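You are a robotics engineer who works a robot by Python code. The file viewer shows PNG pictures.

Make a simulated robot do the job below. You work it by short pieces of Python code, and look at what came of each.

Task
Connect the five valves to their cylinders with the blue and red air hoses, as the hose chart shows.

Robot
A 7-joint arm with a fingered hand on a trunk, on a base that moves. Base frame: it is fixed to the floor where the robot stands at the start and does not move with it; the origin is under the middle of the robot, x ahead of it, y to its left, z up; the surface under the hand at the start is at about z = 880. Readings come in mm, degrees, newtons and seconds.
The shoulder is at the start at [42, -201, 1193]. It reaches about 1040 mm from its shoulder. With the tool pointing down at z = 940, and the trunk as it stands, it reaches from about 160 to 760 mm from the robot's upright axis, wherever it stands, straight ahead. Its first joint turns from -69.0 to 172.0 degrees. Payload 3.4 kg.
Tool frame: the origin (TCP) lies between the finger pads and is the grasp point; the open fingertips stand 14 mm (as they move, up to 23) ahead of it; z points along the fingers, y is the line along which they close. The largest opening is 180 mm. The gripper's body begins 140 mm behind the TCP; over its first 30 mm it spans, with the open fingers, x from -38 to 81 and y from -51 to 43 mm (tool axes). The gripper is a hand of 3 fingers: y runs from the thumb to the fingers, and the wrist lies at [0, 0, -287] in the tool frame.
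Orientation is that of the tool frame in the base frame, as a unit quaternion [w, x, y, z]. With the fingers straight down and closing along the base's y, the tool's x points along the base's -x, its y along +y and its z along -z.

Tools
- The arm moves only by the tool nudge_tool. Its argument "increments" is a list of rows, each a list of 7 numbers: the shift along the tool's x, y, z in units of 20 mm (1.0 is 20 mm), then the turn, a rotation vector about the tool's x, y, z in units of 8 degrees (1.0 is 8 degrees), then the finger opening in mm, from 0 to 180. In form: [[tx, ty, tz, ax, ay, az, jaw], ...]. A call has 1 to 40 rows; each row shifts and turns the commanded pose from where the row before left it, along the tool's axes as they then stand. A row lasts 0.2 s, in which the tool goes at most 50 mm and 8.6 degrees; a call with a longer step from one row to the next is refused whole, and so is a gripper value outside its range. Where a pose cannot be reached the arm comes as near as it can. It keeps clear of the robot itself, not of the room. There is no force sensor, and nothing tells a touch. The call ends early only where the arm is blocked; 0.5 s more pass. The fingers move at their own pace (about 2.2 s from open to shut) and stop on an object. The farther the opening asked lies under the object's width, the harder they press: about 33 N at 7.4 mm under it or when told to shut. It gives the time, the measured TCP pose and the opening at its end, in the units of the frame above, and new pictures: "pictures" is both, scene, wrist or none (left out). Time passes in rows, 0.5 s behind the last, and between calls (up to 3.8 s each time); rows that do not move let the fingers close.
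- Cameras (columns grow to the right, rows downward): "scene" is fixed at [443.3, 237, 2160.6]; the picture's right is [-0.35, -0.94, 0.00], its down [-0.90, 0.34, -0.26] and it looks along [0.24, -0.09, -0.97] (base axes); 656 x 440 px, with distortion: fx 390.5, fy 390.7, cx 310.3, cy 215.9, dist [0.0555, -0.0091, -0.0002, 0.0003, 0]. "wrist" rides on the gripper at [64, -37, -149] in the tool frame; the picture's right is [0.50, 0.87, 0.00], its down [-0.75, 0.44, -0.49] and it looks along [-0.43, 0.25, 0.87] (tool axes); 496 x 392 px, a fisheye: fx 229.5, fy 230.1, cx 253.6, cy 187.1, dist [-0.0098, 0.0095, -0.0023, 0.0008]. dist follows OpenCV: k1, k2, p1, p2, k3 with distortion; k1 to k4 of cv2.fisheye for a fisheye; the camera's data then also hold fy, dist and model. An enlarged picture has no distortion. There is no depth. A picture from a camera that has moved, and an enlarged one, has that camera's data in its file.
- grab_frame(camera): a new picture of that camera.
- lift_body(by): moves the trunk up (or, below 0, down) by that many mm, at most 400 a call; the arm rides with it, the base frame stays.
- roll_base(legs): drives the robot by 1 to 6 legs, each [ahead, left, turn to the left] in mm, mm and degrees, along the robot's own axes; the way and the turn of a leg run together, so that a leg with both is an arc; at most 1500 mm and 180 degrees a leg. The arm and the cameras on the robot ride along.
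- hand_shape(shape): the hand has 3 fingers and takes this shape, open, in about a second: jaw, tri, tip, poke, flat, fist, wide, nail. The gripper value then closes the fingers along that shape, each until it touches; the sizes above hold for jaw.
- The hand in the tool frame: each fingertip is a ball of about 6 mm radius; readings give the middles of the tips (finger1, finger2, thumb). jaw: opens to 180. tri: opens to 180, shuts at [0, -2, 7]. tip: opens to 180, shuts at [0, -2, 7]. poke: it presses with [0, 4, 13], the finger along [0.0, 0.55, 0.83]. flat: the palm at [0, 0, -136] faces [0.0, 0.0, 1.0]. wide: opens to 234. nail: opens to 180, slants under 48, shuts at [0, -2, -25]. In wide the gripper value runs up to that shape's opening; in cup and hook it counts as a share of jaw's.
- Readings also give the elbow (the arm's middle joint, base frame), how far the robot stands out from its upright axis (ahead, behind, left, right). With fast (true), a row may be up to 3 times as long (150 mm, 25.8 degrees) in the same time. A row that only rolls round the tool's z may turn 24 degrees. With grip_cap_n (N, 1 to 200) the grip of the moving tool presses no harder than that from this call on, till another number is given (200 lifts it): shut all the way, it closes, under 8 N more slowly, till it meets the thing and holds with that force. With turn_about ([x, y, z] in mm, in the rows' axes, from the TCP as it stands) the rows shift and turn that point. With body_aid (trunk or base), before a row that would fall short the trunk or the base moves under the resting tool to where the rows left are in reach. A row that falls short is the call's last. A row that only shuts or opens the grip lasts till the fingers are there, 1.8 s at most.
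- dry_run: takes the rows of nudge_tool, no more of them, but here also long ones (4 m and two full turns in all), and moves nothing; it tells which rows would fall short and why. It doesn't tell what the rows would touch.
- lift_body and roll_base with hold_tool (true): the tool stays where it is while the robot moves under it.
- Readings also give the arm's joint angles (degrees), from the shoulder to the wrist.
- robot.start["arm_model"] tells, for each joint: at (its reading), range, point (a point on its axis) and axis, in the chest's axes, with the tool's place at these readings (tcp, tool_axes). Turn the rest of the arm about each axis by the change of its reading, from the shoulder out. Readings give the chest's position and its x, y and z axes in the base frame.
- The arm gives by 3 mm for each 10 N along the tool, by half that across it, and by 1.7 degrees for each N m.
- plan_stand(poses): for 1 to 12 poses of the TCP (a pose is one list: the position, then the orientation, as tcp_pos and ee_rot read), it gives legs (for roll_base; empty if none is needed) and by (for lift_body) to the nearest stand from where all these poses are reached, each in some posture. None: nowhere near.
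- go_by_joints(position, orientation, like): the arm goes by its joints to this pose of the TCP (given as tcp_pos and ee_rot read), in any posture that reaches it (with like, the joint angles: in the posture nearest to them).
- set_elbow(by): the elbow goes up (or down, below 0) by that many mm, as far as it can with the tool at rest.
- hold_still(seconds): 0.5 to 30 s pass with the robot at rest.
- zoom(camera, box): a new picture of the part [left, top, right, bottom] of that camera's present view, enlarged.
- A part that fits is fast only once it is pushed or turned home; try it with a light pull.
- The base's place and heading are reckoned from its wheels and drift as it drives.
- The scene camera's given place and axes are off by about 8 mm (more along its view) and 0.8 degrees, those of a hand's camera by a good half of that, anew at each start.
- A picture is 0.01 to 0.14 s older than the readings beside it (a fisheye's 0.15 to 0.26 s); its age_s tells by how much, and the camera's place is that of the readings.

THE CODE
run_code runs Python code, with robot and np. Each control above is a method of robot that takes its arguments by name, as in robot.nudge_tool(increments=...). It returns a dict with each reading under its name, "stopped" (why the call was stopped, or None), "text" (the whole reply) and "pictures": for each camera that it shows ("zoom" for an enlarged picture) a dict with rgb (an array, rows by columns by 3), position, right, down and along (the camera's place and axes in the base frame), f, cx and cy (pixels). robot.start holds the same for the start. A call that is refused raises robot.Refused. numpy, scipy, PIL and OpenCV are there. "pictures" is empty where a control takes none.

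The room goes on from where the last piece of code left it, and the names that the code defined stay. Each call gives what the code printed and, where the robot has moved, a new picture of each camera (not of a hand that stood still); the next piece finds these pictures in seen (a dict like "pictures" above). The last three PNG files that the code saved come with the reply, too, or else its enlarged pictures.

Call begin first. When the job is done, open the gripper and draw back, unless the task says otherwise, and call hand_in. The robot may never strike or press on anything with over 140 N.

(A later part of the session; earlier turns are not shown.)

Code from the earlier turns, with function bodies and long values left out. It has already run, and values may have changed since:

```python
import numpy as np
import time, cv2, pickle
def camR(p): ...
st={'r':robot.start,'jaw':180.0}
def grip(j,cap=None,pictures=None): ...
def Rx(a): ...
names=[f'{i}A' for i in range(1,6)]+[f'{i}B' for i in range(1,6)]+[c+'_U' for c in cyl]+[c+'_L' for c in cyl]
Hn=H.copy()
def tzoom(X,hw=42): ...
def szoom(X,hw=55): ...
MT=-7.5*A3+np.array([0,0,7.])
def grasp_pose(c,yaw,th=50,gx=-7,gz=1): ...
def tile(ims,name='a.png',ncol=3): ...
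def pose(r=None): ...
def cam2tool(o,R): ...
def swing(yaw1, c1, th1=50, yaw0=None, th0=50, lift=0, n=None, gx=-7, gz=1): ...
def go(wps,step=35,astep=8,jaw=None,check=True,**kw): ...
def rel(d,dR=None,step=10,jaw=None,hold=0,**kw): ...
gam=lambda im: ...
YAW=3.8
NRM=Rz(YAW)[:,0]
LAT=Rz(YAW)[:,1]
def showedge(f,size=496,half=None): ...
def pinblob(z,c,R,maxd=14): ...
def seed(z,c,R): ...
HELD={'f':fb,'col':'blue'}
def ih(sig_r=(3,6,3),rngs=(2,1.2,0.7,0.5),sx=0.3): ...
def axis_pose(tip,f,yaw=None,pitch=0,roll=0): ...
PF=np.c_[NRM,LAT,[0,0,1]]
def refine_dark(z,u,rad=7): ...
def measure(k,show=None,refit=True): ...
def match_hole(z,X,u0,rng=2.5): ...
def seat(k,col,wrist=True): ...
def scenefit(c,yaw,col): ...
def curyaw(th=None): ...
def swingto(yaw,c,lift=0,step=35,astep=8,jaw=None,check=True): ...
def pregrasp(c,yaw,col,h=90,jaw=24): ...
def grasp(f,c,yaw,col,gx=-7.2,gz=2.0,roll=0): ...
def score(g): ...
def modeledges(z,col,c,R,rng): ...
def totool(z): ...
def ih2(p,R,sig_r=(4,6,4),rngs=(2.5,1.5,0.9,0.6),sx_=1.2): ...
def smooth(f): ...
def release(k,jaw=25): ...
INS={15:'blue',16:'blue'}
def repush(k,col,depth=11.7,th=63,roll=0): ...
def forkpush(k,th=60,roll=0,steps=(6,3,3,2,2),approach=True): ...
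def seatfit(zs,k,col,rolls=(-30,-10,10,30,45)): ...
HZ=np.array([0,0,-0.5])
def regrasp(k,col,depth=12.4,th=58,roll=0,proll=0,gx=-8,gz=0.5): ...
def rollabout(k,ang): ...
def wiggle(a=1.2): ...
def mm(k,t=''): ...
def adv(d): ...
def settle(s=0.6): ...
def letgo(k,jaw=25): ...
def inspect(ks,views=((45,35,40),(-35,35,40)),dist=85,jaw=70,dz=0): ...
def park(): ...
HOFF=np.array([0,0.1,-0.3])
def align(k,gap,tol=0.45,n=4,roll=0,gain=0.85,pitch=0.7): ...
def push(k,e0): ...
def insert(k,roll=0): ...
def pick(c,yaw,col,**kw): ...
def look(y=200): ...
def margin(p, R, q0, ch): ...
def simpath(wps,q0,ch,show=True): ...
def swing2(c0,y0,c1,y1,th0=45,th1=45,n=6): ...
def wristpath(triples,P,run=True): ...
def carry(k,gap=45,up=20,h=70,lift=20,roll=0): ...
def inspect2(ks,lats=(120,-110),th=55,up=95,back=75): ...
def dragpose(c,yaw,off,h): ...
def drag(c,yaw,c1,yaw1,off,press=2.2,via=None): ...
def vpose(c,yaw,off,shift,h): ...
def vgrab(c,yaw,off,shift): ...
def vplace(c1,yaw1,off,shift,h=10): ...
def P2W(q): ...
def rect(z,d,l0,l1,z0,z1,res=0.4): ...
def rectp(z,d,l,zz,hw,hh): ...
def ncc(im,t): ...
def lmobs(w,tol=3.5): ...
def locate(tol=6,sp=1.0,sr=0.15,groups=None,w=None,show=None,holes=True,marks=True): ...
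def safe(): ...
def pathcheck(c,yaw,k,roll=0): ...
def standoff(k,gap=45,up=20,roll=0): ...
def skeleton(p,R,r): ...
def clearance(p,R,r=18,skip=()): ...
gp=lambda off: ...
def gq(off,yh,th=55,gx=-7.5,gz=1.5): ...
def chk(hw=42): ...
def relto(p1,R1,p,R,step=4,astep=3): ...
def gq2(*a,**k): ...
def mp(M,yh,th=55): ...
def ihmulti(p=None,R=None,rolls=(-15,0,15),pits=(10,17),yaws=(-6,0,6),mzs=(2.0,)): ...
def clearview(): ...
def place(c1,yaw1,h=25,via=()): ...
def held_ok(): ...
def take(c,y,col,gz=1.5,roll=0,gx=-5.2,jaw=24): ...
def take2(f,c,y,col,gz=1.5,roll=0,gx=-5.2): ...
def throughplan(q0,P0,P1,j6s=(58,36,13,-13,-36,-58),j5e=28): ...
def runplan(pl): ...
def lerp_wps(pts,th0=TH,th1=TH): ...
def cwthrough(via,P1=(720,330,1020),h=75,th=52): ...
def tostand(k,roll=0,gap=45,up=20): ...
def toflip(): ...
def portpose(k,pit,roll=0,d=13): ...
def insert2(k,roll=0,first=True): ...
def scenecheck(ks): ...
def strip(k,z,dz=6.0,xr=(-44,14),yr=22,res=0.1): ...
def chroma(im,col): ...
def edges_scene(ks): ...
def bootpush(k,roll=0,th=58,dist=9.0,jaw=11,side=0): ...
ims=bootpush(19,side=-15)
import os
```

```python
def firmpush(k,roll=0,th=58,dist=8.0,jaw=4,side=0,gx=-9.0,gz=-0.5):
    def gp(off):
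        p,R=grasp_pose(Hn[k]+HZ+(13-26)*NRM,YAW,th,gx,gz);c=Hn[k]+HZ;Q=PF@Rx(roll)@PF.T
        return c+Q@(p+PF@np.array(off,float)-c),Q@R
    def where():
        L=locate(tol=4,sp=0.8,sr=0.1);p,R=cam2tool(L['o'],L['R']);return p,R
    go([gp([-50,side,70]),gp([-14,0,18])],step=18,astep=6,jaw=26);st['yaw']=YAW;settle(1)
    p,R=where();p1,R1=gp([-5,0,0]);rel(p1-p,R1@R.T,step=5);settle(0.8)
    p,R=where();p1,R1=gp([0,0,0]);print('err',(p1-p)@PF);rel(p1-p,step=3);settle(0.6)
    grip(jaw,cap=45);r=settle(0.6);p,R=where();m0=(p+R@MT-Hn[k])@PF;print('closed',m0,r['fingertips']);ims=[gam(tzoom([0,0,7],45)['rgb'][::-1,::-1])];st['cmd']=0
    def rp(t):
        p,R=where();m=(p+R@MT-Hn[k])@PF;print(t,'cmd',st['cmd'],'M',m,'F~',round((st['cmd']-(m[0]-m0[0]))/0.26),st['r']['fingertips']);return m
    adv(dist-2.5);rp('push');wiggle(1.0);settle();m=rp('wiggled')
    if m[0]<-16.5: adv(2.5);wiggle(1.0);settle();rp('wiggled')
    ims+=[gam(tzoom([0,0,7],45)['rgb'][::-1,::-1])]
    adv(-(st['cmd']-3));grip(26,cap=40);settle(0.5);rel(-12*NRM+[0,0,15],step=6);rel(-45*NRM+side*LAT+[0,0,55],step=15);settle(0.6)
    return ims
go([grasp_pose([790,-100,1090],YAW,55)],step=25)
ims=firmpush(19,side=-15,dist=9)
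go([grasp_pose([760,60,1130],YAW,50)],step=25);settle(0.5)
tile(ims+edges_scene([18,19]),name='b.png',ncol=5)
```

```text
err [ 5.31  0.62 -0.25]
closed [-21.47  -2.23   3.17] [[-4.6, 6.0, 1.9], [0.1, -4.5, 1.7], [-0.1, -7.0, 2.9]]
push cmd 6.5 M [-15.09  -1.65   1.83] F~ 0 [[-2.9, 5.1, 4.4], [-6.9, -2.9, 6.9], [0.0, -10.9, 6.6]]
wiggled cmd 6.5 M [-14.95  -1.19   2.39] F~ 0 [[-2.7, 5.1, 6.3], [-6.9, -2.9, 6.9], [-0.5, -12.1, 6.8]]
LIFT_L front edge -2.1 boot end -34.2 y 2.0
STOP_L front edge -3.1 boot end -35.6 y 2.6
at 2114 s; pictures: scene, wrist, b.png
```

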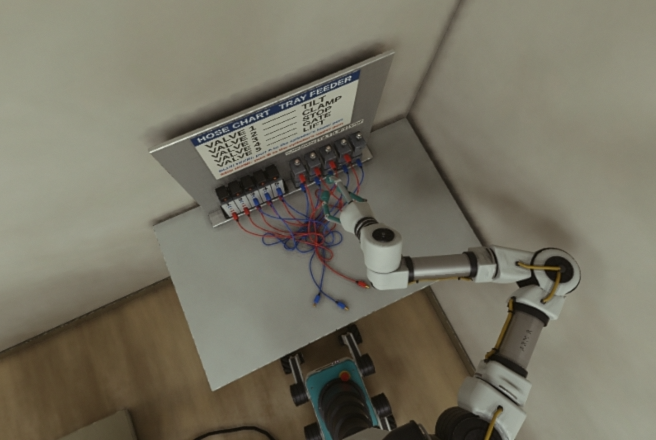

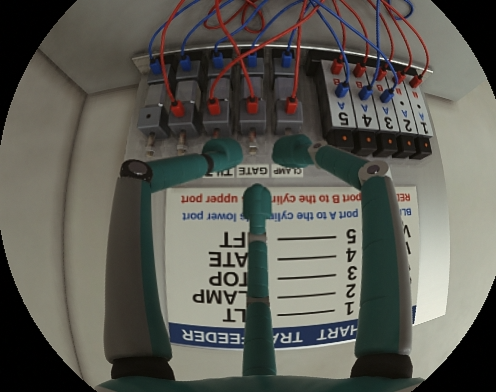

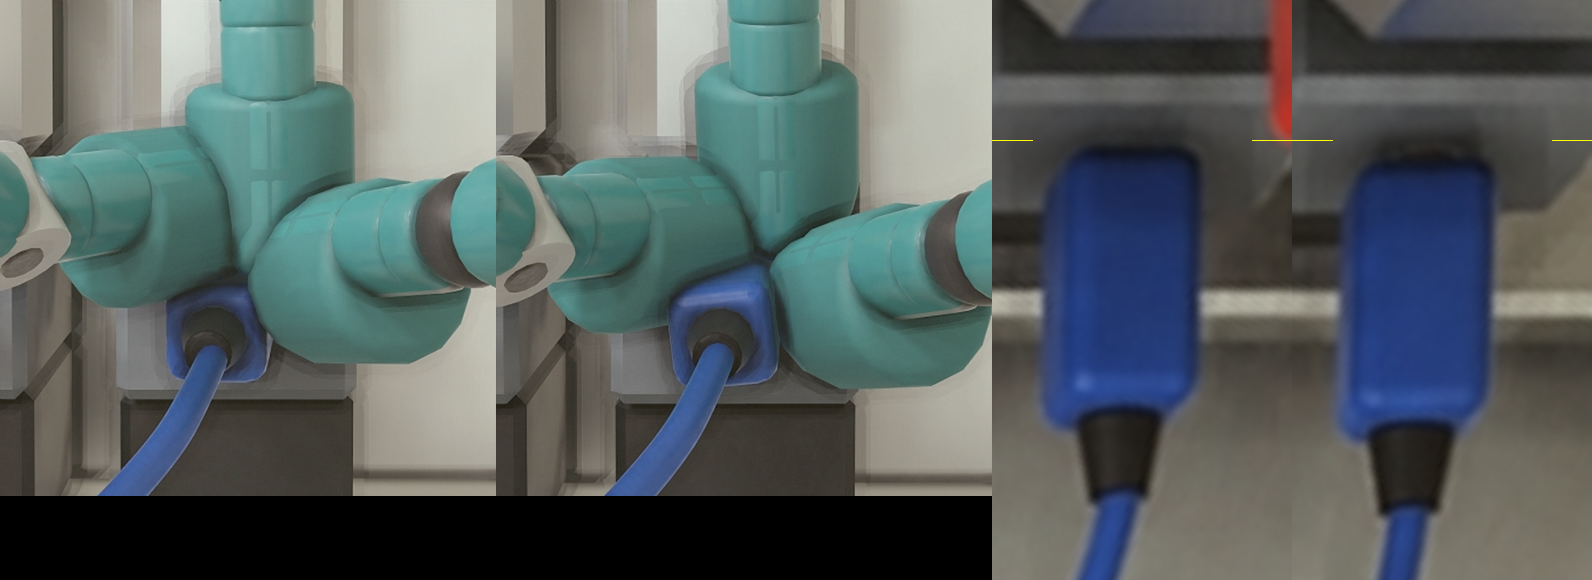

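```python
go([grasp_pose([790,-110,1090],YAW,55),grasp_pose([805,-112,1010],YAW,57)],step=25)
p,R=regrasp(19,'blue',depth=12.0,th=58,gx=-8,gz=0.0)
HELD['gx']=-7;f=ihmulti(rolls=(0,),pits=(10,15),yaws=(-3,2),mzs=(0.0,));mm(19,'regrasped');ims=showedge(HELD['f'],400)
def boot(k,dz=2.5):
    acc=[strip(k,szoom(Hn[k]-13*NRM),dz=dz) for _ in range(2)];im2=np.mean([a[0] for a in acc],0);xs,ys=acc[0][1:];ch2=chroma(im2,INS[k])
    row=ch2[(xs<-36.5)&(xs>-38.5)].mean(0);j=np.argmax(cv2.blur(row[None],(25,1))[0]*(np.abs(ys)<5));pr2=ch2[:,j-8:j+9].mean(1)
    lo=pr2[(xs<-29)&(xs>-33)].min();hi=np.median(pr2[(xs<-37)&(xs>-39)]);i2=np.where((pr2>(lo+hi)/2)&(xs<-32))[0][0];return round(xs[i2],2)
print('boot',boot(19));tile(ims,name='b.png')
```

```text
err [ 7.21  0.27 -0.65]
[[8.3, 7.4, 7.4], [-3.8, 2.3, 3.7], [-0.5, -10.9, 5.5]]
multi 59 lat -0.4 {'M_in_plug': array([-6.94, -1.26, -0.82]), 'ypr': array([ -3.04, -13.9 ,  -3.46]), 'tip': array([32.18, -0.4 , -7.19]), 'inl': 0.96, 'sd': array([0.15, 0.16, 0.28, 1.78, 0.41, 0.52]), 'n': [{'body': 15, 'base': 35, 'hose': 32}]}
  tip [12.88  0.26  0.73] y/p [-3.02 -0.84] | nh (0, 4) rms 0.25 d [-0.51 -0.17 -0.01] | inhand [ -3.24 -13.94  -3.96] M [-7.58 -1.27 -0.73] inl 0.94 [[15, 37, 32], [8, 24]] pin 0
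    regrasped cmd 13.3 M [-20.72   0.72   0.57]
boot -34.8
at 2125 s; pictures: scene, wrist, b.png
```

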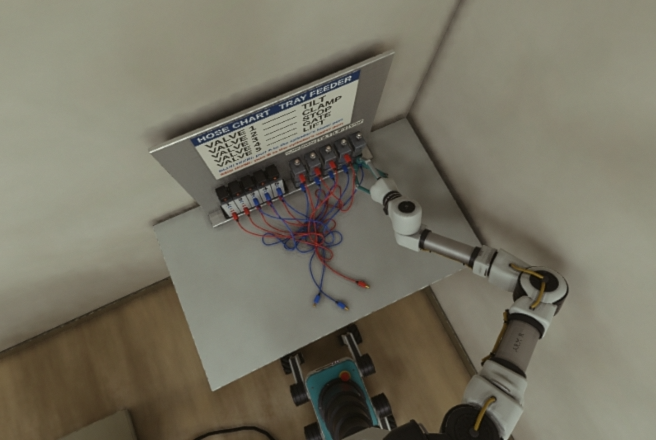

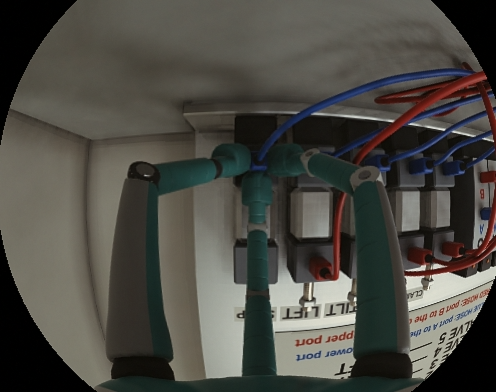

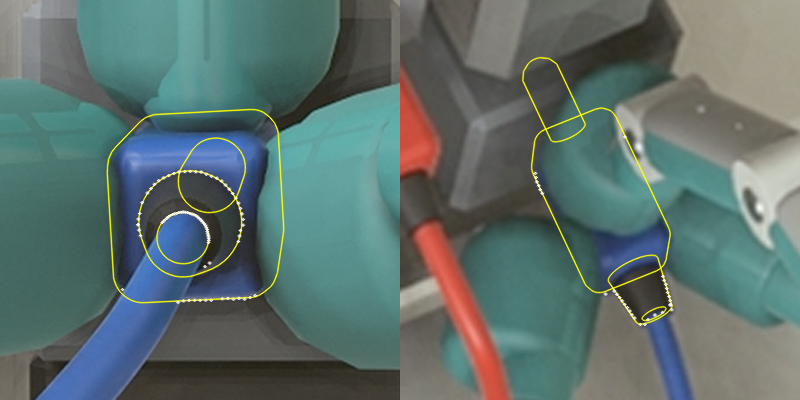

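```python
def twist(k,angs=(6,-12,6)):
    L=locate(tol=4,sp=0.8,sr=0.1);p,R=cam2tool(L['o'],L['R']);p0,R0=pose();c=Hn[k]+HZ+(p0-p);wps=[];a=0
    for d in angs:
        for s in np.linspace(0,1,int(abs(d)/3)+1)[1:]:
            Q=PF@Rx(a+d*s)@PF.T;wps.append((c+Q@(p0-c),Q@R0))
        a+=d
    go(wps,check=False);settle(0.6)
rel(-1.8*LAT+[0,0,-0.8],step=2);settle(0.5);mm(19,'straight');print(boot(19))
adv(5);mm(19,'pushed');print(boot(19))
twist(19);mm(19,'twisted');print(boot(19),st['r']['fingertips'])
tile(showedge(HELD['f'],400),name='b.png')
```

```text
tip [12.61  0.38  0.56] y/p [-2.15 -0.46] | nh (0, 4) rms 0.29 d [-0.45 -0.24 -0.14] | inhand [ -2.33 -13.47  -1.84] M [-8.33 -1.64 -0.85] inl 0.94 [[15, 35, 29], [6, 22]] pin 0
    straight cmd 13.3 M [-21.76   0.02   0.03]
-35.0
  tip [12.88 -0.46 -0.66] y/p [-2.   -0.75] | nh (0, 4) rms 0.14 d [ 0.33  0.25 -0.21] | inhand [ -2.29 -13.81  -1.17] M [-8.3  -1.77  0.1 ] inl 0.94 [[12, 35, 30], [10, 20]] pin 0
    pushed cmd 18.3 M [-21.45  -1.03  -0.09]
-35.0
  tip [13.89  0.57  0.76] y/p [-0.35  0.38] | nh (0, 3) rms 0.06 d [-0.08 -0.32  0.16] | inhand [ -0.66 -12.76   0.45] M [-7.63 -1.89  0.39] inl 0.93 [[13, 34, 29], [4, 24]] pin 0
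    twisted cmd 18.3 M [-19.75  -1.12   0.9 ]
-34.3 [[9.2, 7.6, 7.0], [-3.3, 1.3, 3.6], [-0.5, -10.9, 5.5]]
at 2131 s; pictures: scene, wrist, b.png
```

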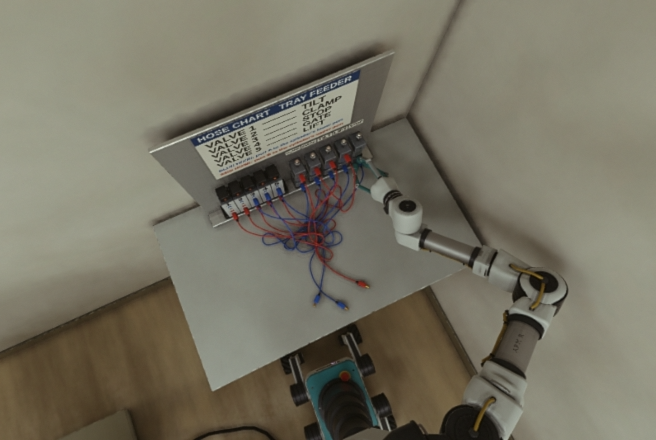

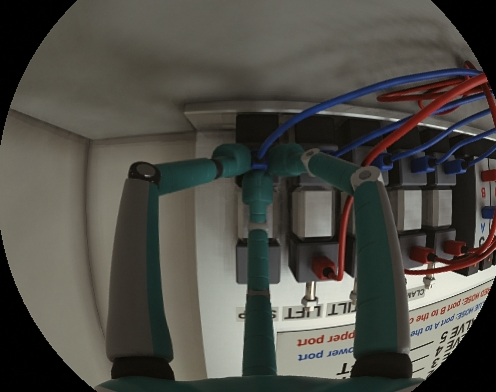

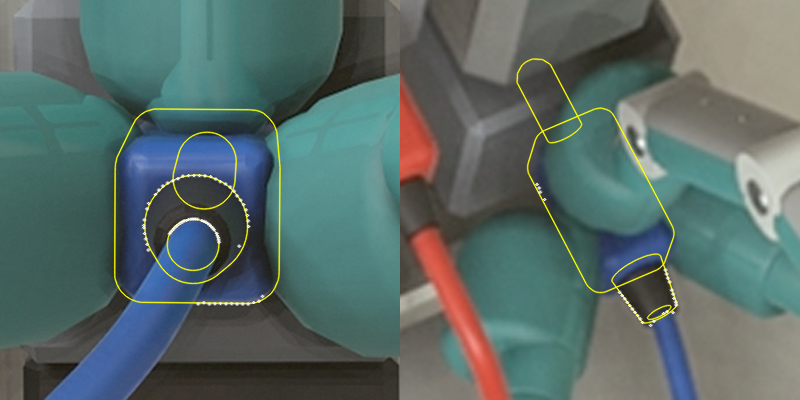

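```python
adv(1.5);twist(19);mm(19,'twisted');print(boot(19),st['r']['fingertips'])
twist(19,(-6,12,-6));mm(19,'twisted');print(boot(19),st['r']['fingertips'])
tile(showedge(HELD['f'],400),name='b.png')
```

```text
tip [14.53  0.4   0.91] y/p [-0.06  0.44] | nh (0, 3) rms 0.19 d [ 0.36 -0.7  -0.8 ] | inhand [ -0.23 -12.57   4.05] M [-6.27 -1.78  1.32] inl 0.93 [[13, 26, 31], [5, 25]] pin 0
    twisted cmd 19.8 M [-17.75  -1.43   1.86]
-34.0 [[7.4, 8.8, 5.4], [-1.8, 1.6, 3.1], [-0.5, -10.9, 5.5]]
  tip [13.74  0.84  0.73] y/p [0.77 0.89] | nh (0, 3) rms 0.07 d [-0.18 -0.11  0.18] | inhand [  0.58 -12.23   7.23] M [-6.63 -2.    1.47] inl 0.91 [[14, 31, 31], [8, 23]] pin 0
    twisted cmd 19.8 M [-18.87  -1.76   1.44]
-34.1 [[7.7, 9.1, 7.1], [-3.1, 1.8, 3.9], [-0.5, -10.9, 5.5]]
at 2137 s; pictures: scene, wrist, b.png
```

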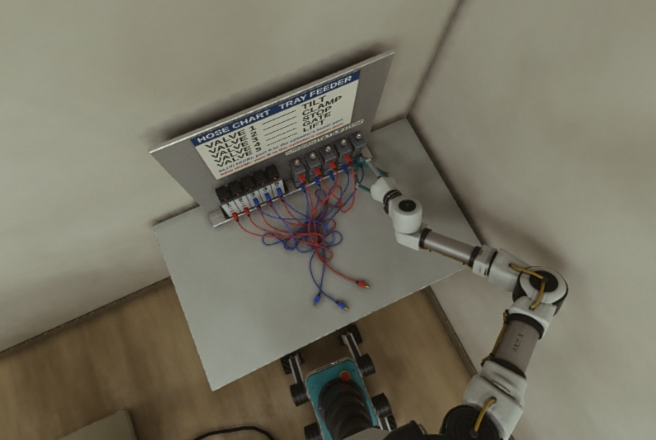

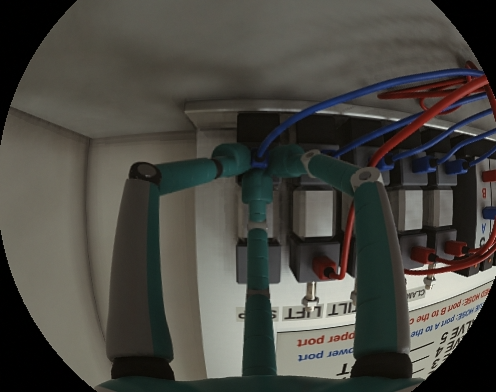

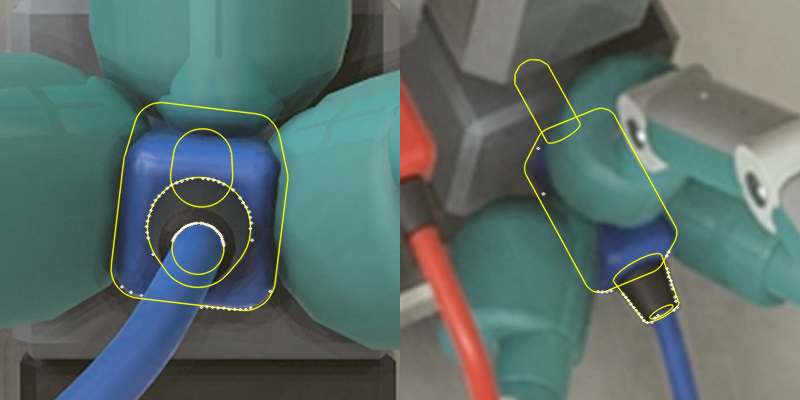

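```python
adv(-3);grip(26,cap=40);settle(0.5);rel(-12*NRM+[0,-2,15],step=6);rel(-45*NRM+[0,-15,55],step=15);rel([0,0,70],step=20)
go([grasp_pose([770,-130,1130],YAW,50)],step=25);settle(0.8);print(st['r']['elbow'])
tile(edges_scene([15,16,17,18,19,10,11,12,13,2,3,4,5,6,7,8,9]),name='b.png',ncol=6)
```

```text
[235.8, -330.2, 1291.0]
CLAMP_L front edge -2.1 boot end -34.2 y 1.2
GATE_L front edge -1.9 boot end -34.1 y 0.8
TILT_L front edge -1.9 boot end -34.0 y 0.7
LIFT_L front edge -2.0 boot end -34.2 y 2.0
STOP_L front edge -2.2 boot end -34.2 y 1.5
CLAMP_U front edge -2.1 boot end -34.6 y 1.2
GATE_U front edge -2.1 boot end -34.4 y 1.2
TILT_U front edge -1.6 boot end -34.0 y 1.2
LIFT_U front edge -2.0 boot end -34.5 y 1.3
3A front edge -1.7 boot end -34.1 y -0.3
4A front edge -1.3 boot end -33.6 y 0.2
5A front edge -1.3 boot end -33.7 y -0.0
1B front edge -1.8 boot end -33.9 y -0.3
2B front edge -1.6 boot end -33.9 y -0.0
3B front edge 3.9 boot end -33.8 y 0.6
4B front edge 3.9 boot end -34.1 y 1.2
5B front edge 3.9 boot end -34.3 y 0.4
at 2147 s; pictures: scene, wrist, b.png
```

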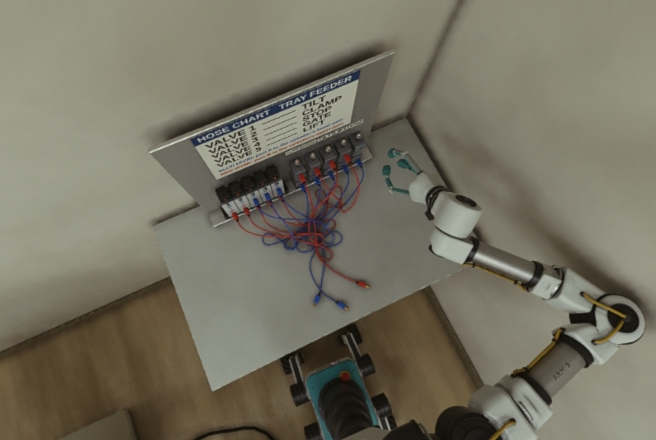

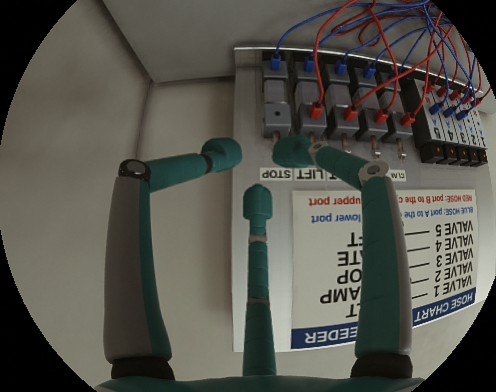

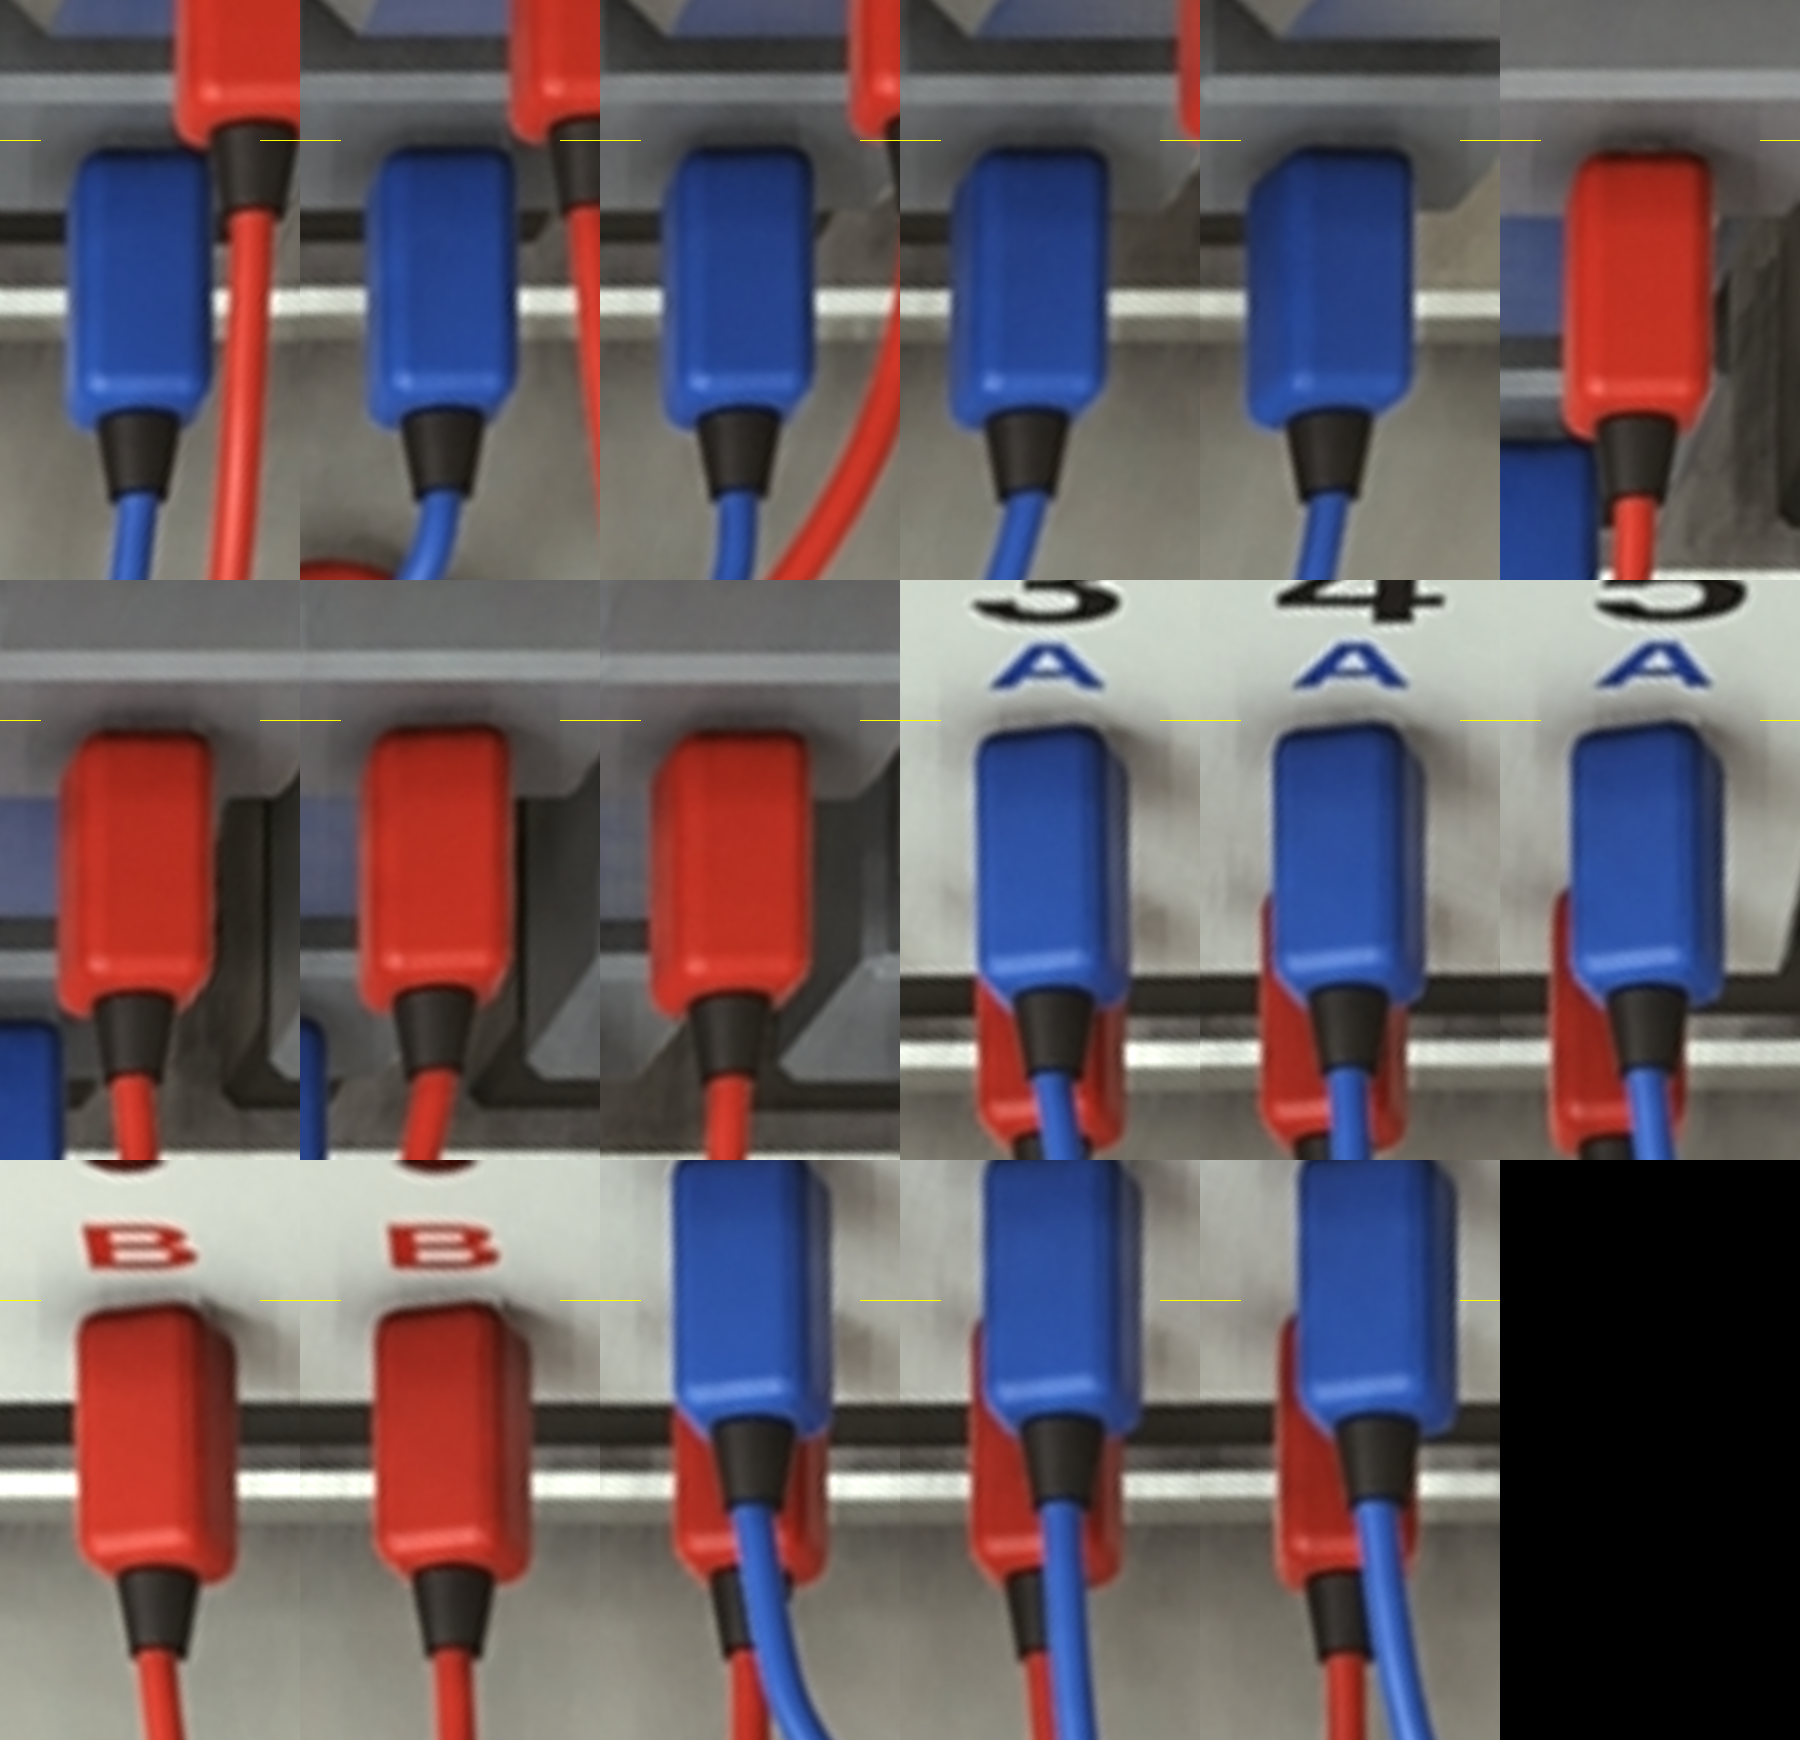

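```python
def reseat(k,roll=0,goal=-34.1,depth=12.6,side=0,tw=6):
    regrasp(k,INS[k],depth=depth,th=58,roll=roll,gx=-8,gz=0.0)
    HELD['gx']=-7;ihmulti(rolls=(-8,0,8),pits=(13,),yaws=(-2,2),mzs=(0.0,));p,R,f,e,a,m=mm(k,'regrasped');print('boot',boot(k))
    b=(p+R@(f['c']-13*f['R'][:,0])-Hn[k])@PF-HOFF;cor=np.clip(-0.8*b,-1.5,1.5);cor[0]=0;print('   rear offset',b[1:])
    rel(PF@cor+5*NRM,step=2);st['cmd']+=5;twist(k,(tw,-2*tw,tw));mm(k,'twisted');b_=boot(k);print('boot',b_)
    if b_<goal: adv(1.3);twist(k,(-tw,2*tw,-tw));mm(k,'twisted');print('boot',boot(k))
    ims=showedge(HELD['f'],400)
    adv(-3);grip(26,cap=40);settle(0.5);rel(-12*NRM+[0,0,15],step=6);rel(-45*NRM+side*LAT+[0,0,55],step=15);settle(0.5)
    return ims
go([grasp_pose([770,60,1130],YAW,50),grasp_pose([760,270,1100],YAW,55)],step=28)
ims=reseat(2,roll=-15,goal=-33.8)
go([grasp_pose([740,180,1120],YAW,55)],step=25);settle(0.5)
tile(ims+edges_scene([2,3,4]),name='b.png',ncol=5)
```

```text
err [ 7.48  0.84 -0.23]
[[8.7, 7.1, 5.2], [-3.6, 2.5, 4.2], [0.0, -11.8, 6.6]]
multi 52 lat -0.1 {'M_in_plug': array([-7.  , -0.44, -0.88]), 'ypr': array([ -1.44, -13.71,   5.85]), 'tip': array([32.28, -0.46, -6.93]), 'inl': 0.96, 'sd': array([0.16, 0.17, 0.29, 2.32, 0.47, 0.59]), 'n': [{'body': 10, 'base': 37, 'hose': 29}]}
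  tip [13.92 -0.4   0.29] y/p [-1.25 -0.38] | nh (1, 10) rms 0.18 d [-0.28  0.31  0.04] | inhand [ -1.19 -13.68   7.01] M [-8.28 -0.52 -0.68] inl 0.94 [[11, 35, 29], [7, 21]] pin 0
    regrasped cmd 13.9 M [-20.37  -0.26  -0.09]
boot -33.9
   rear offset [0.35 0.85]
  tip [14.81 -0.2  -0.01] y/p [-1.18  0.48] | nh (1, 10) rms 0.22 d [-0.41 -0.27  0.23] | inhand [ -1.58 -12.75   5.73] M [-7.42 -0.14  1.02] inl 0.95 [[10, 32, 30], [11, 2, 26]] pin 2
    twisted cmd 18.9 M [-18.6    0.51   0.73]
boot -34.1
  tip [14.55 -0.42  0.17] y/p [-1.2   0.45] | nh (1, 10) rms 0.16 d [ 1.   -0.72 -0.35] | inhand [ -1.18 -12.84   6.26] M [-6.85  0.33  1.14] inl 0.92 [[12, 35, 30], [12, 27]] pin 0
    twisted cmd 20.2 M [-18.28   0.76   1.  ]
boot -34.0
3A front edge -1.7 boot end -34.3 y 0.3
4A front edge -1.4 boot end -33.7 y 0.2
5A front edge -1.3 boot end -33.7 y 0.1
at 2177 s; pictures: scene, wrist, b.png
```

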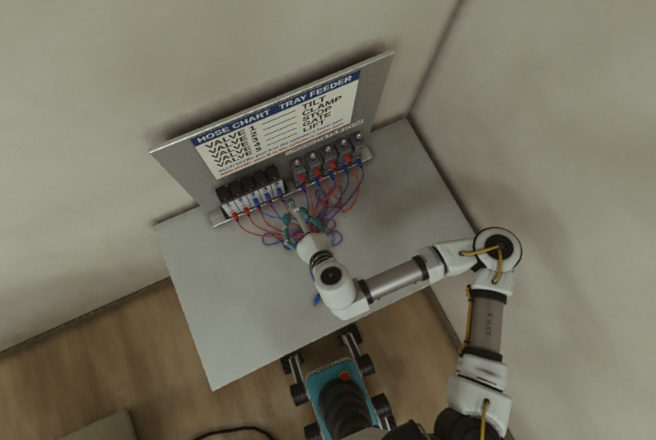

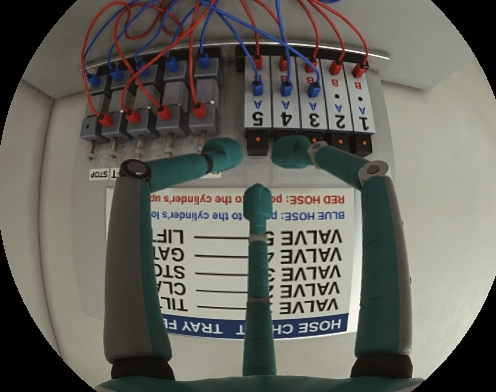

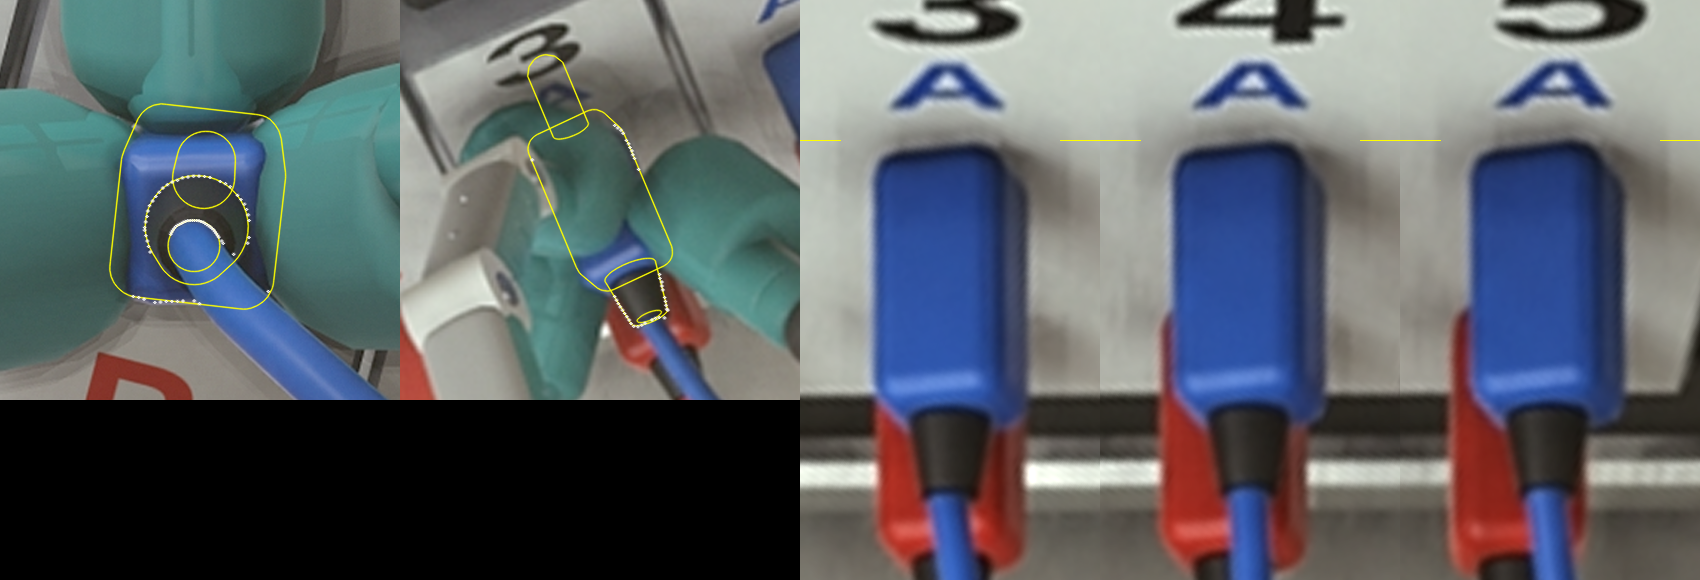

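```python
def grab(k,roll=0,depth=12.8):
    regrasp(k,INS[k],depth=depth,th=58,roll=roll,gx=-7,gz=0.0)
    HELD['gx']=-7;ihmulti(rolls=(-8,0,8),pits=(13,),yaws=(-2,2),mzs=(0.0,));p,R,f,e,a,m=mm(k,'regrasped');print('boot',boot(k))
    b=(p+R@(f['c']-13*f['R'][:,0])-Hn[k])@PF-HOFF;cor=np.clip(-0.8*b,-1.5,1.5);cor[0]=0;rel(PF@cor,step=2);settle(0.5)
def release(side=0):
    grip(26,cap=40);settle(0.5);rel(-12*NRM+[0,0,15],step=6);rel(-45*NRM+side*LAT+[0,0,55],step=15);settle(0.5)
grab(10);print('boot',boot(10))
adv(-3.5);mm(10,'pull');print('boot',boot(10))
twist(10);mm(10,'pull+twist');print('boot',boot(10))
tile(showedge(HELD['f'],400),name='b.png')
```

```text
err [ 7.45 -0.29  0.86]
[[10.3, 7.1, 5.7], [-4.3, 2.2, 4.1], [-0.6, -11.8, 5.8]]
multi 50 lat -0.4 {'M_in_plug': array([-7.07, -1.09, -0.03]), 'ypr': array([ -1.63, -13.03,  -0.14]), 'tip': array([32.24,  0.17, -7.42]), 'inl': 0.95, 'sd': array([0.15, 0.17, 0.29, 1.39, 0.42, 0.56]), 'n': [{'body': 14, 'base': 33, 'hose': 31}]}
  tip [14.56  0.05  0.32] y/p [-1.68  0.64] | nh (2, 10) rms 0.23 d [ 0.75  0.06 -1.29] | inhand [ -1.4  -12.64   0.98] M [-7.59 -1.18 -0.02] inl 0.85 [[17, 37, 31], [2, 23]] pin 0
    regrasped cmd 14.1 M [-19.04  -0.14  -0.11]
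boot -34.4
boot -34.4
  tip [14.29 -0.4   0.5 ] y/p [-1.89  1.25] | nh (2, 10) rms 0.24 d [-0.71 -0.29 -0.14] | inhand [ -1.6  -12.23   0.2 ] M [-7.91 -1.09  0.29] inl 0.88 [[15, 30, 30], [22]] pin 0
    pull cmd 10.6 M [-19.63  -0.38   0.03]
boot -34.6
  tip [13.58 -0.24  0.27] y/p [-0.55  1.12] | nh (2, 8) rms 0.19 d [ 0.02  0.1  -0.14] | inhand [ -0.51 -12.15  -2.23] M [-8.13 -0.75  0.64] inl 0.88 [[13, 31, 31], [21]] pin 0
    pull+twist cmd 10.6 M [-20.56  -0.64   0.27]
boot -35.3
at 2191 s; pictures: scene, wrist, b.png
```

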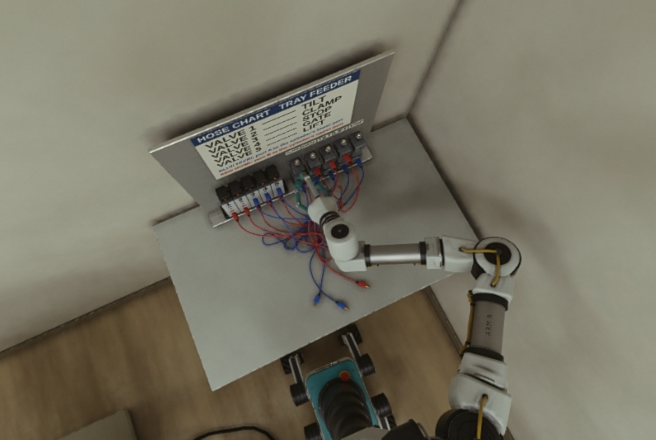

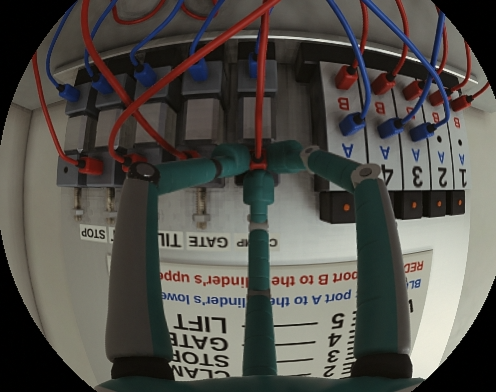

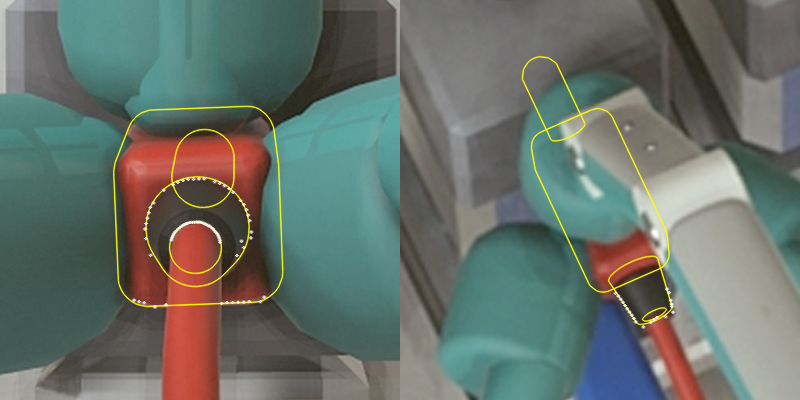

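```python
adv(19.5-st['cmd']);twist(10);mm(10,'push+twist');print('boot',boot(10))
twist(10,(-6,12,-6));mm(10,'push+twist');print('boot',boot(10))
adv(1.5);twist(10);mm(10,'push+twist');print('boot',boot(10),st['r']['fingertips'])
tile(showedge(HELD['f'],400),name='b.png')
```

```text
tip [15.35  0.27 -0.37] y/p [ 0.06 -1.01] | nh (2, 8) rms 0.21 d [-0.86 -0.9   0.55] | inhand [  0.17 -14.18  -1.72] M [-6.6  -0.26  1.36] inl 0.90 [[16, 38, 30], [16]] pin 0
    push+twist cmd 19.5 M [-17.22   0.02   1.57]
boot -33.6
  tip [15.08  0.16  0.11] y/p [0.1  0.16] | nh (2, 8) rms 0.18 d [-0.07  0.13  0.22] | inhand [ -0.06 -12.85   0.07] M [-6.24 -0.15  1.36] inl 0.88 [[14, 32, 29], [2, 24]] pin 0
    push+twist cmd 19.5 M [-17.16  -0.05   1.38]
boot -33.7
  tip [15.03  0.25  0.01] y/p [ 0.2  -0.02] | nh (2, 8) rms 0.18 d [ 0.43  0.24 -1.2 ] | inhand [  0.18 -13.12   0.24] M [-5.92 -0.1   1.7 ] inl 0.87 [[15, 32, 29], [22]] pin 0
    push+twist cmd 21.0 M [-16.89   0.04   1.72]
boot -33.7 [[9.2, 5.0, 6.3], [-1.5, 1.6, 2.7], [0.5, -12.3, 6.2]]
at 2204 s; pictures: scene, wrist, b.png
```

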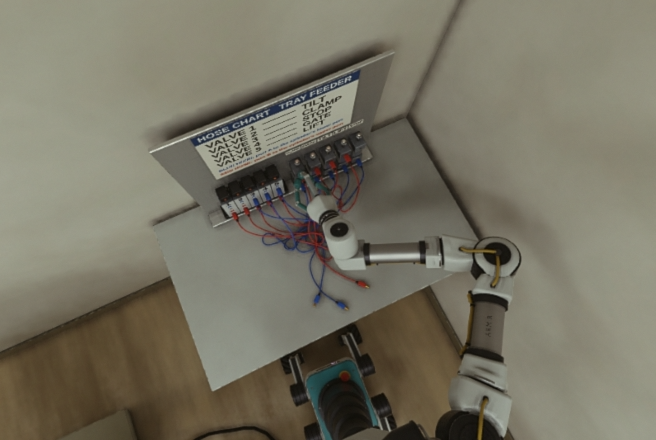

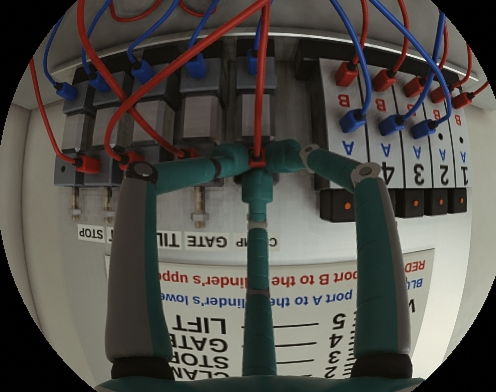

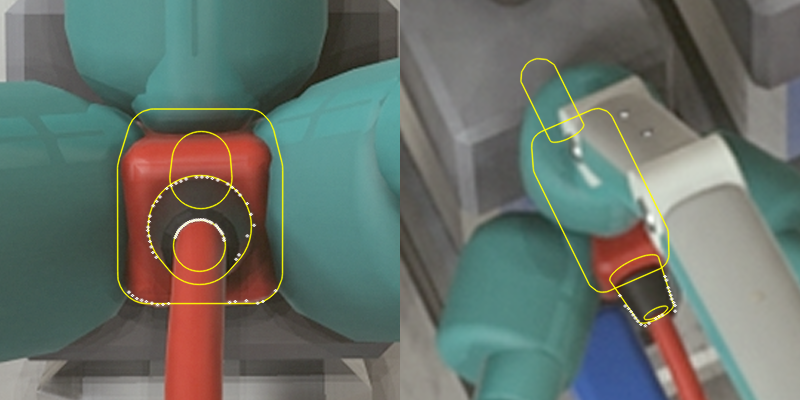

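```python
adv(16.3-st['cmd']);mm(10,'neutral');print('boot',boot(10))
adv(-3.7);mm(10,'pull');print('boot',boot(10))
twist(10);mm(10,'pull+twist');print('boot',boot(10))
```

```text
tip [15.03  0.14  0.1 ] y/p [0.05 0.21] | nh (2, 10) rms 0.22 d [-0.91 -0.2  -0.14] | inhand [  0.1  -13.06  -1.67] M [-6.58 -0.28  1.39] inl 0.90 [[17, 36, 30], [23]] pin 0
    neutral cmd 16.3 M [-17.55  -0.13   1.37]
boot -33.7
  tip [14.87 -0.09  0.13] y/p [-0.17  0.32] | nh (2, 10) rms 0.25 d [ 0.21 -0.71 -0.5 ] | inhand [ -0.16 -13.05  -0.61] M [-7.29 -0.6   1.05] inl 0.91 [[16, 28, 29], [1, 21]] pin 0
    pull cmd 12.6 M [-18.43  -0.58   0.99]
boot -33.8
  tip [14.46 -0.09  0.44] y/p [-0.05  1.53] | nh (2, 10) rms 0.22 d [-0.12 -0.41 -0.  ] | inhand [ -0.19 -11.83   0.77] M [-7.56 -0.77  0.95] inl 0.88 [[16, 29, 31], [23]] pin 0
    pull+twist cmd 12.6 M [-19.11  -0.85   0.49]
boot -34.5
at 2210 s; pictures: scene, wrist, 6032_zoom.png, 6033_zoom.png, 6034_zoom.png
```

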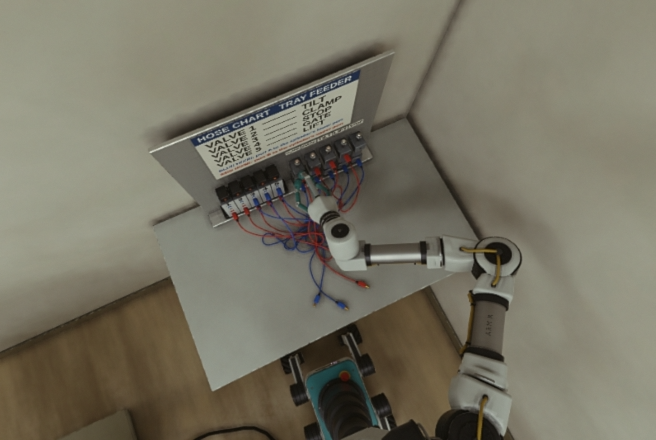

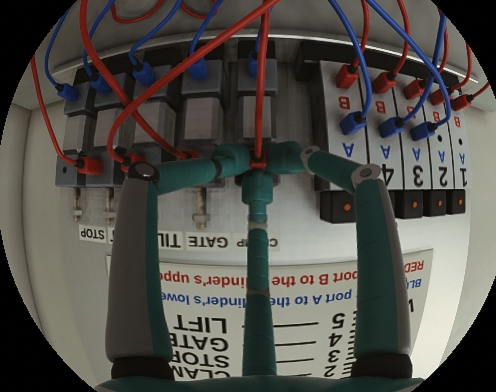

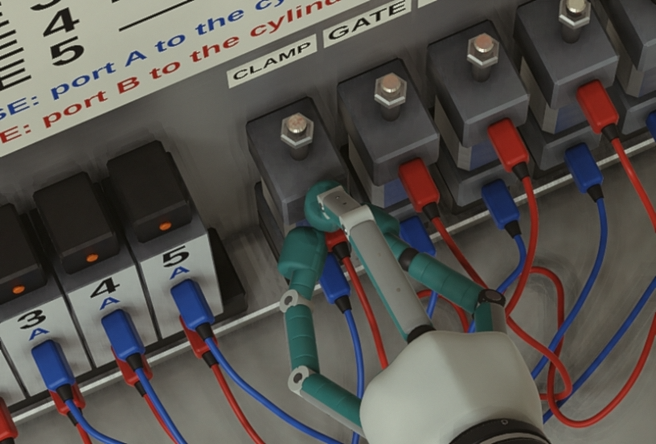

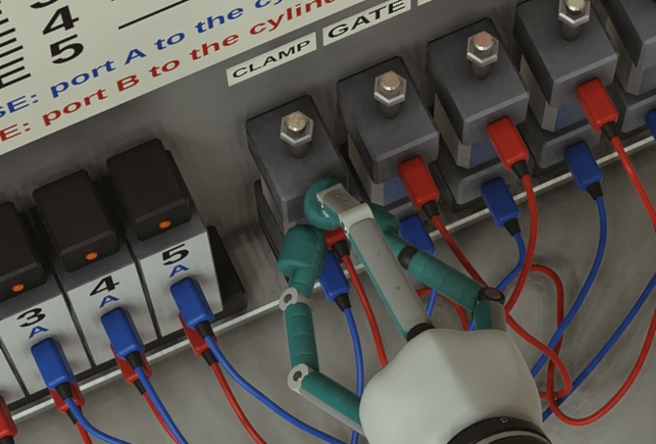

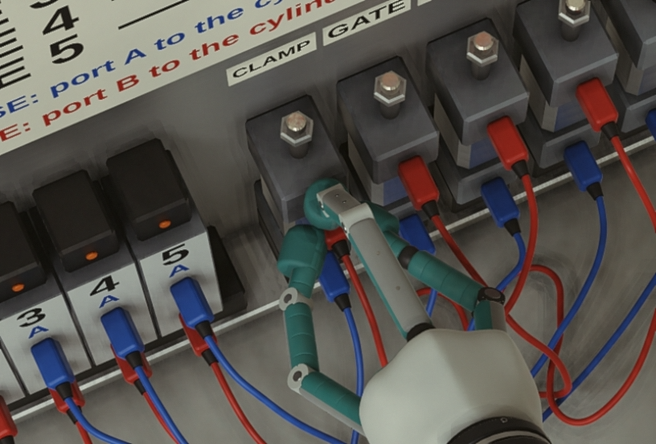

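```python
adv(20.3-st['cmd']);twist(10);print('boot',boot(10));twist(10,(-5,10,-5));print('boot',boot(10));adv(-3);release()
def seat(k,roll=0,side=0):
    grab(k,roll);adv(5.3);twist(k);b1_=boot(k);adv(0.8);twist(k,(-6,12,-6));mm(k,'seated');print(names[k],'boot',b1_,boot(k),st['r']['fingertips']);adv(-3);release(side)
seat(11);seat(13);print(st['r']['elbow'])
go([grasp_pose([760,140,1130],YAW,55)],step=25);go([grasp_pose([720,240,1130],YAW,50)],step=25);settle(0.5)
tile(edges_scene([10,11,12,13]),name='b.png',ncol=5)
```

```text
boot -33.7
boot -33.7
err [ 6.02 -0.48  0.37]
[[7.8, 9.0, 5.1], [-1.6, 0.1, 1.8], [0.2, -9.4, 5.0]]
multi 47 lat -1.8 {'M_in_plug': array([-7.02, -1.99,  1.5 ]), 'ypr': array([ -2.83, -15.07,   5.93]), 'tip': array([31.61,  0.57, -9.83]), 'inl': 0.93, 'sd': array([0.18, 0.18, 0.29, 1.95, 0.54, 0.58]), 'n': [{'body': 10, 'base': 31, 'hose': 29}]}
  tip [14.6  -0.57 -0.44] y/p [-2.76 -1.12] | nh (1, 14) rms 0.16 d [ 0.08  0.41 -0.17] | inhand [ -2.78 -14.57   2.87] M [-7.52 -2.09  1.36] inl 0.89 [[11, 35, 30], [2, 24]] pin 0
    regrasped cmd 14.1 M [-18.96  -1.13   1.45]
boot -34.1
  tip [15.14 -0.38 -0.13] y/p [-0.6   0.72] | nh (1, 14) rms 0.16 d [ 0.38 -0.11 -0.03] | inhand [ -0.86 -12.8    1.19] M [-6.48 -0.82  2.92] inl 0.91 [[16, 32, 32], [1, 22]] pin 0
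    seated cmd 20.2 M [-17.39  -0.95   2.35]
GATE_U boot -34.4 -34.1 [[8.9, 5.9, 4.8], [-0.1, 0.1, 1.9], [-0.1, -11.1, 5.1]]
err [ 6.92 -0.22  0.75]
[[11.5, 6.3, 7.3], [-4.1, 1.2, 4.8], [-0.4, -11.4, 7.2]]
multi 48 lat -0.6 {'M_in_plug': array([-7.08, -1.6 , -0.2 ]), 'ypr': array([ -1.39, -12.25,  -1.34]), 'tip': array([32.39,  0.82, -6.86]), 'inl': 0.93, 'sd': array([0.17, 0.17, 0.29, 1.64, 0.48, 0.56]), 'n': [{'body': 13, 'base': 29, 'hose': 32}]}
  tip [14.24  0.24  0.9 ] y/p [-0.75  0.83] | nh (0, 5) rms 0.09 d [-0.1  -0.15 -0.52] | inhand [ -0.87 -12.14   0.19] M [-8.28 -1.75  0.03] inl 0.91 [[16, 33, 32], [13, 25]] pin 0
    regrasped cmd 14.1 M [-20.06  -1.06   0.42]
boot -34.1
  tip [14.7   0.63  0.81] y/p [0.61 1.53] | nh (0, 5) rms 0.17 d [-0.74  0.12  0.75] | inhand [  0.64 -11.74  -0.1 ] M [-6.04 -1.25  1.01] inl 0.89 [[15, 34, 30], [11, 23]] pin 0
    seated cmd 20.2 M [-17.34  -0.96   0.96]
LIFT_U boot -34.2 -34.2 [[11.6, 5.8, 6.4], [-3.6, 2.3, 3.4], [-0.5, -10.7, 6.2]]
[300.2, -305.1, 1277.0]
CLAMP_U front edge -1.7 boot end -33.9 y 0.8
GATE_U front edge -1.9 boot end -34.1 y 1.0
TILT_U front edge -1.7 boot end -34.0 y 1.2
LIFT_U front edge -1.9 boot end -34.2 y 1.3
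at 2282 s; pictures: scene, wrist, b.png
```

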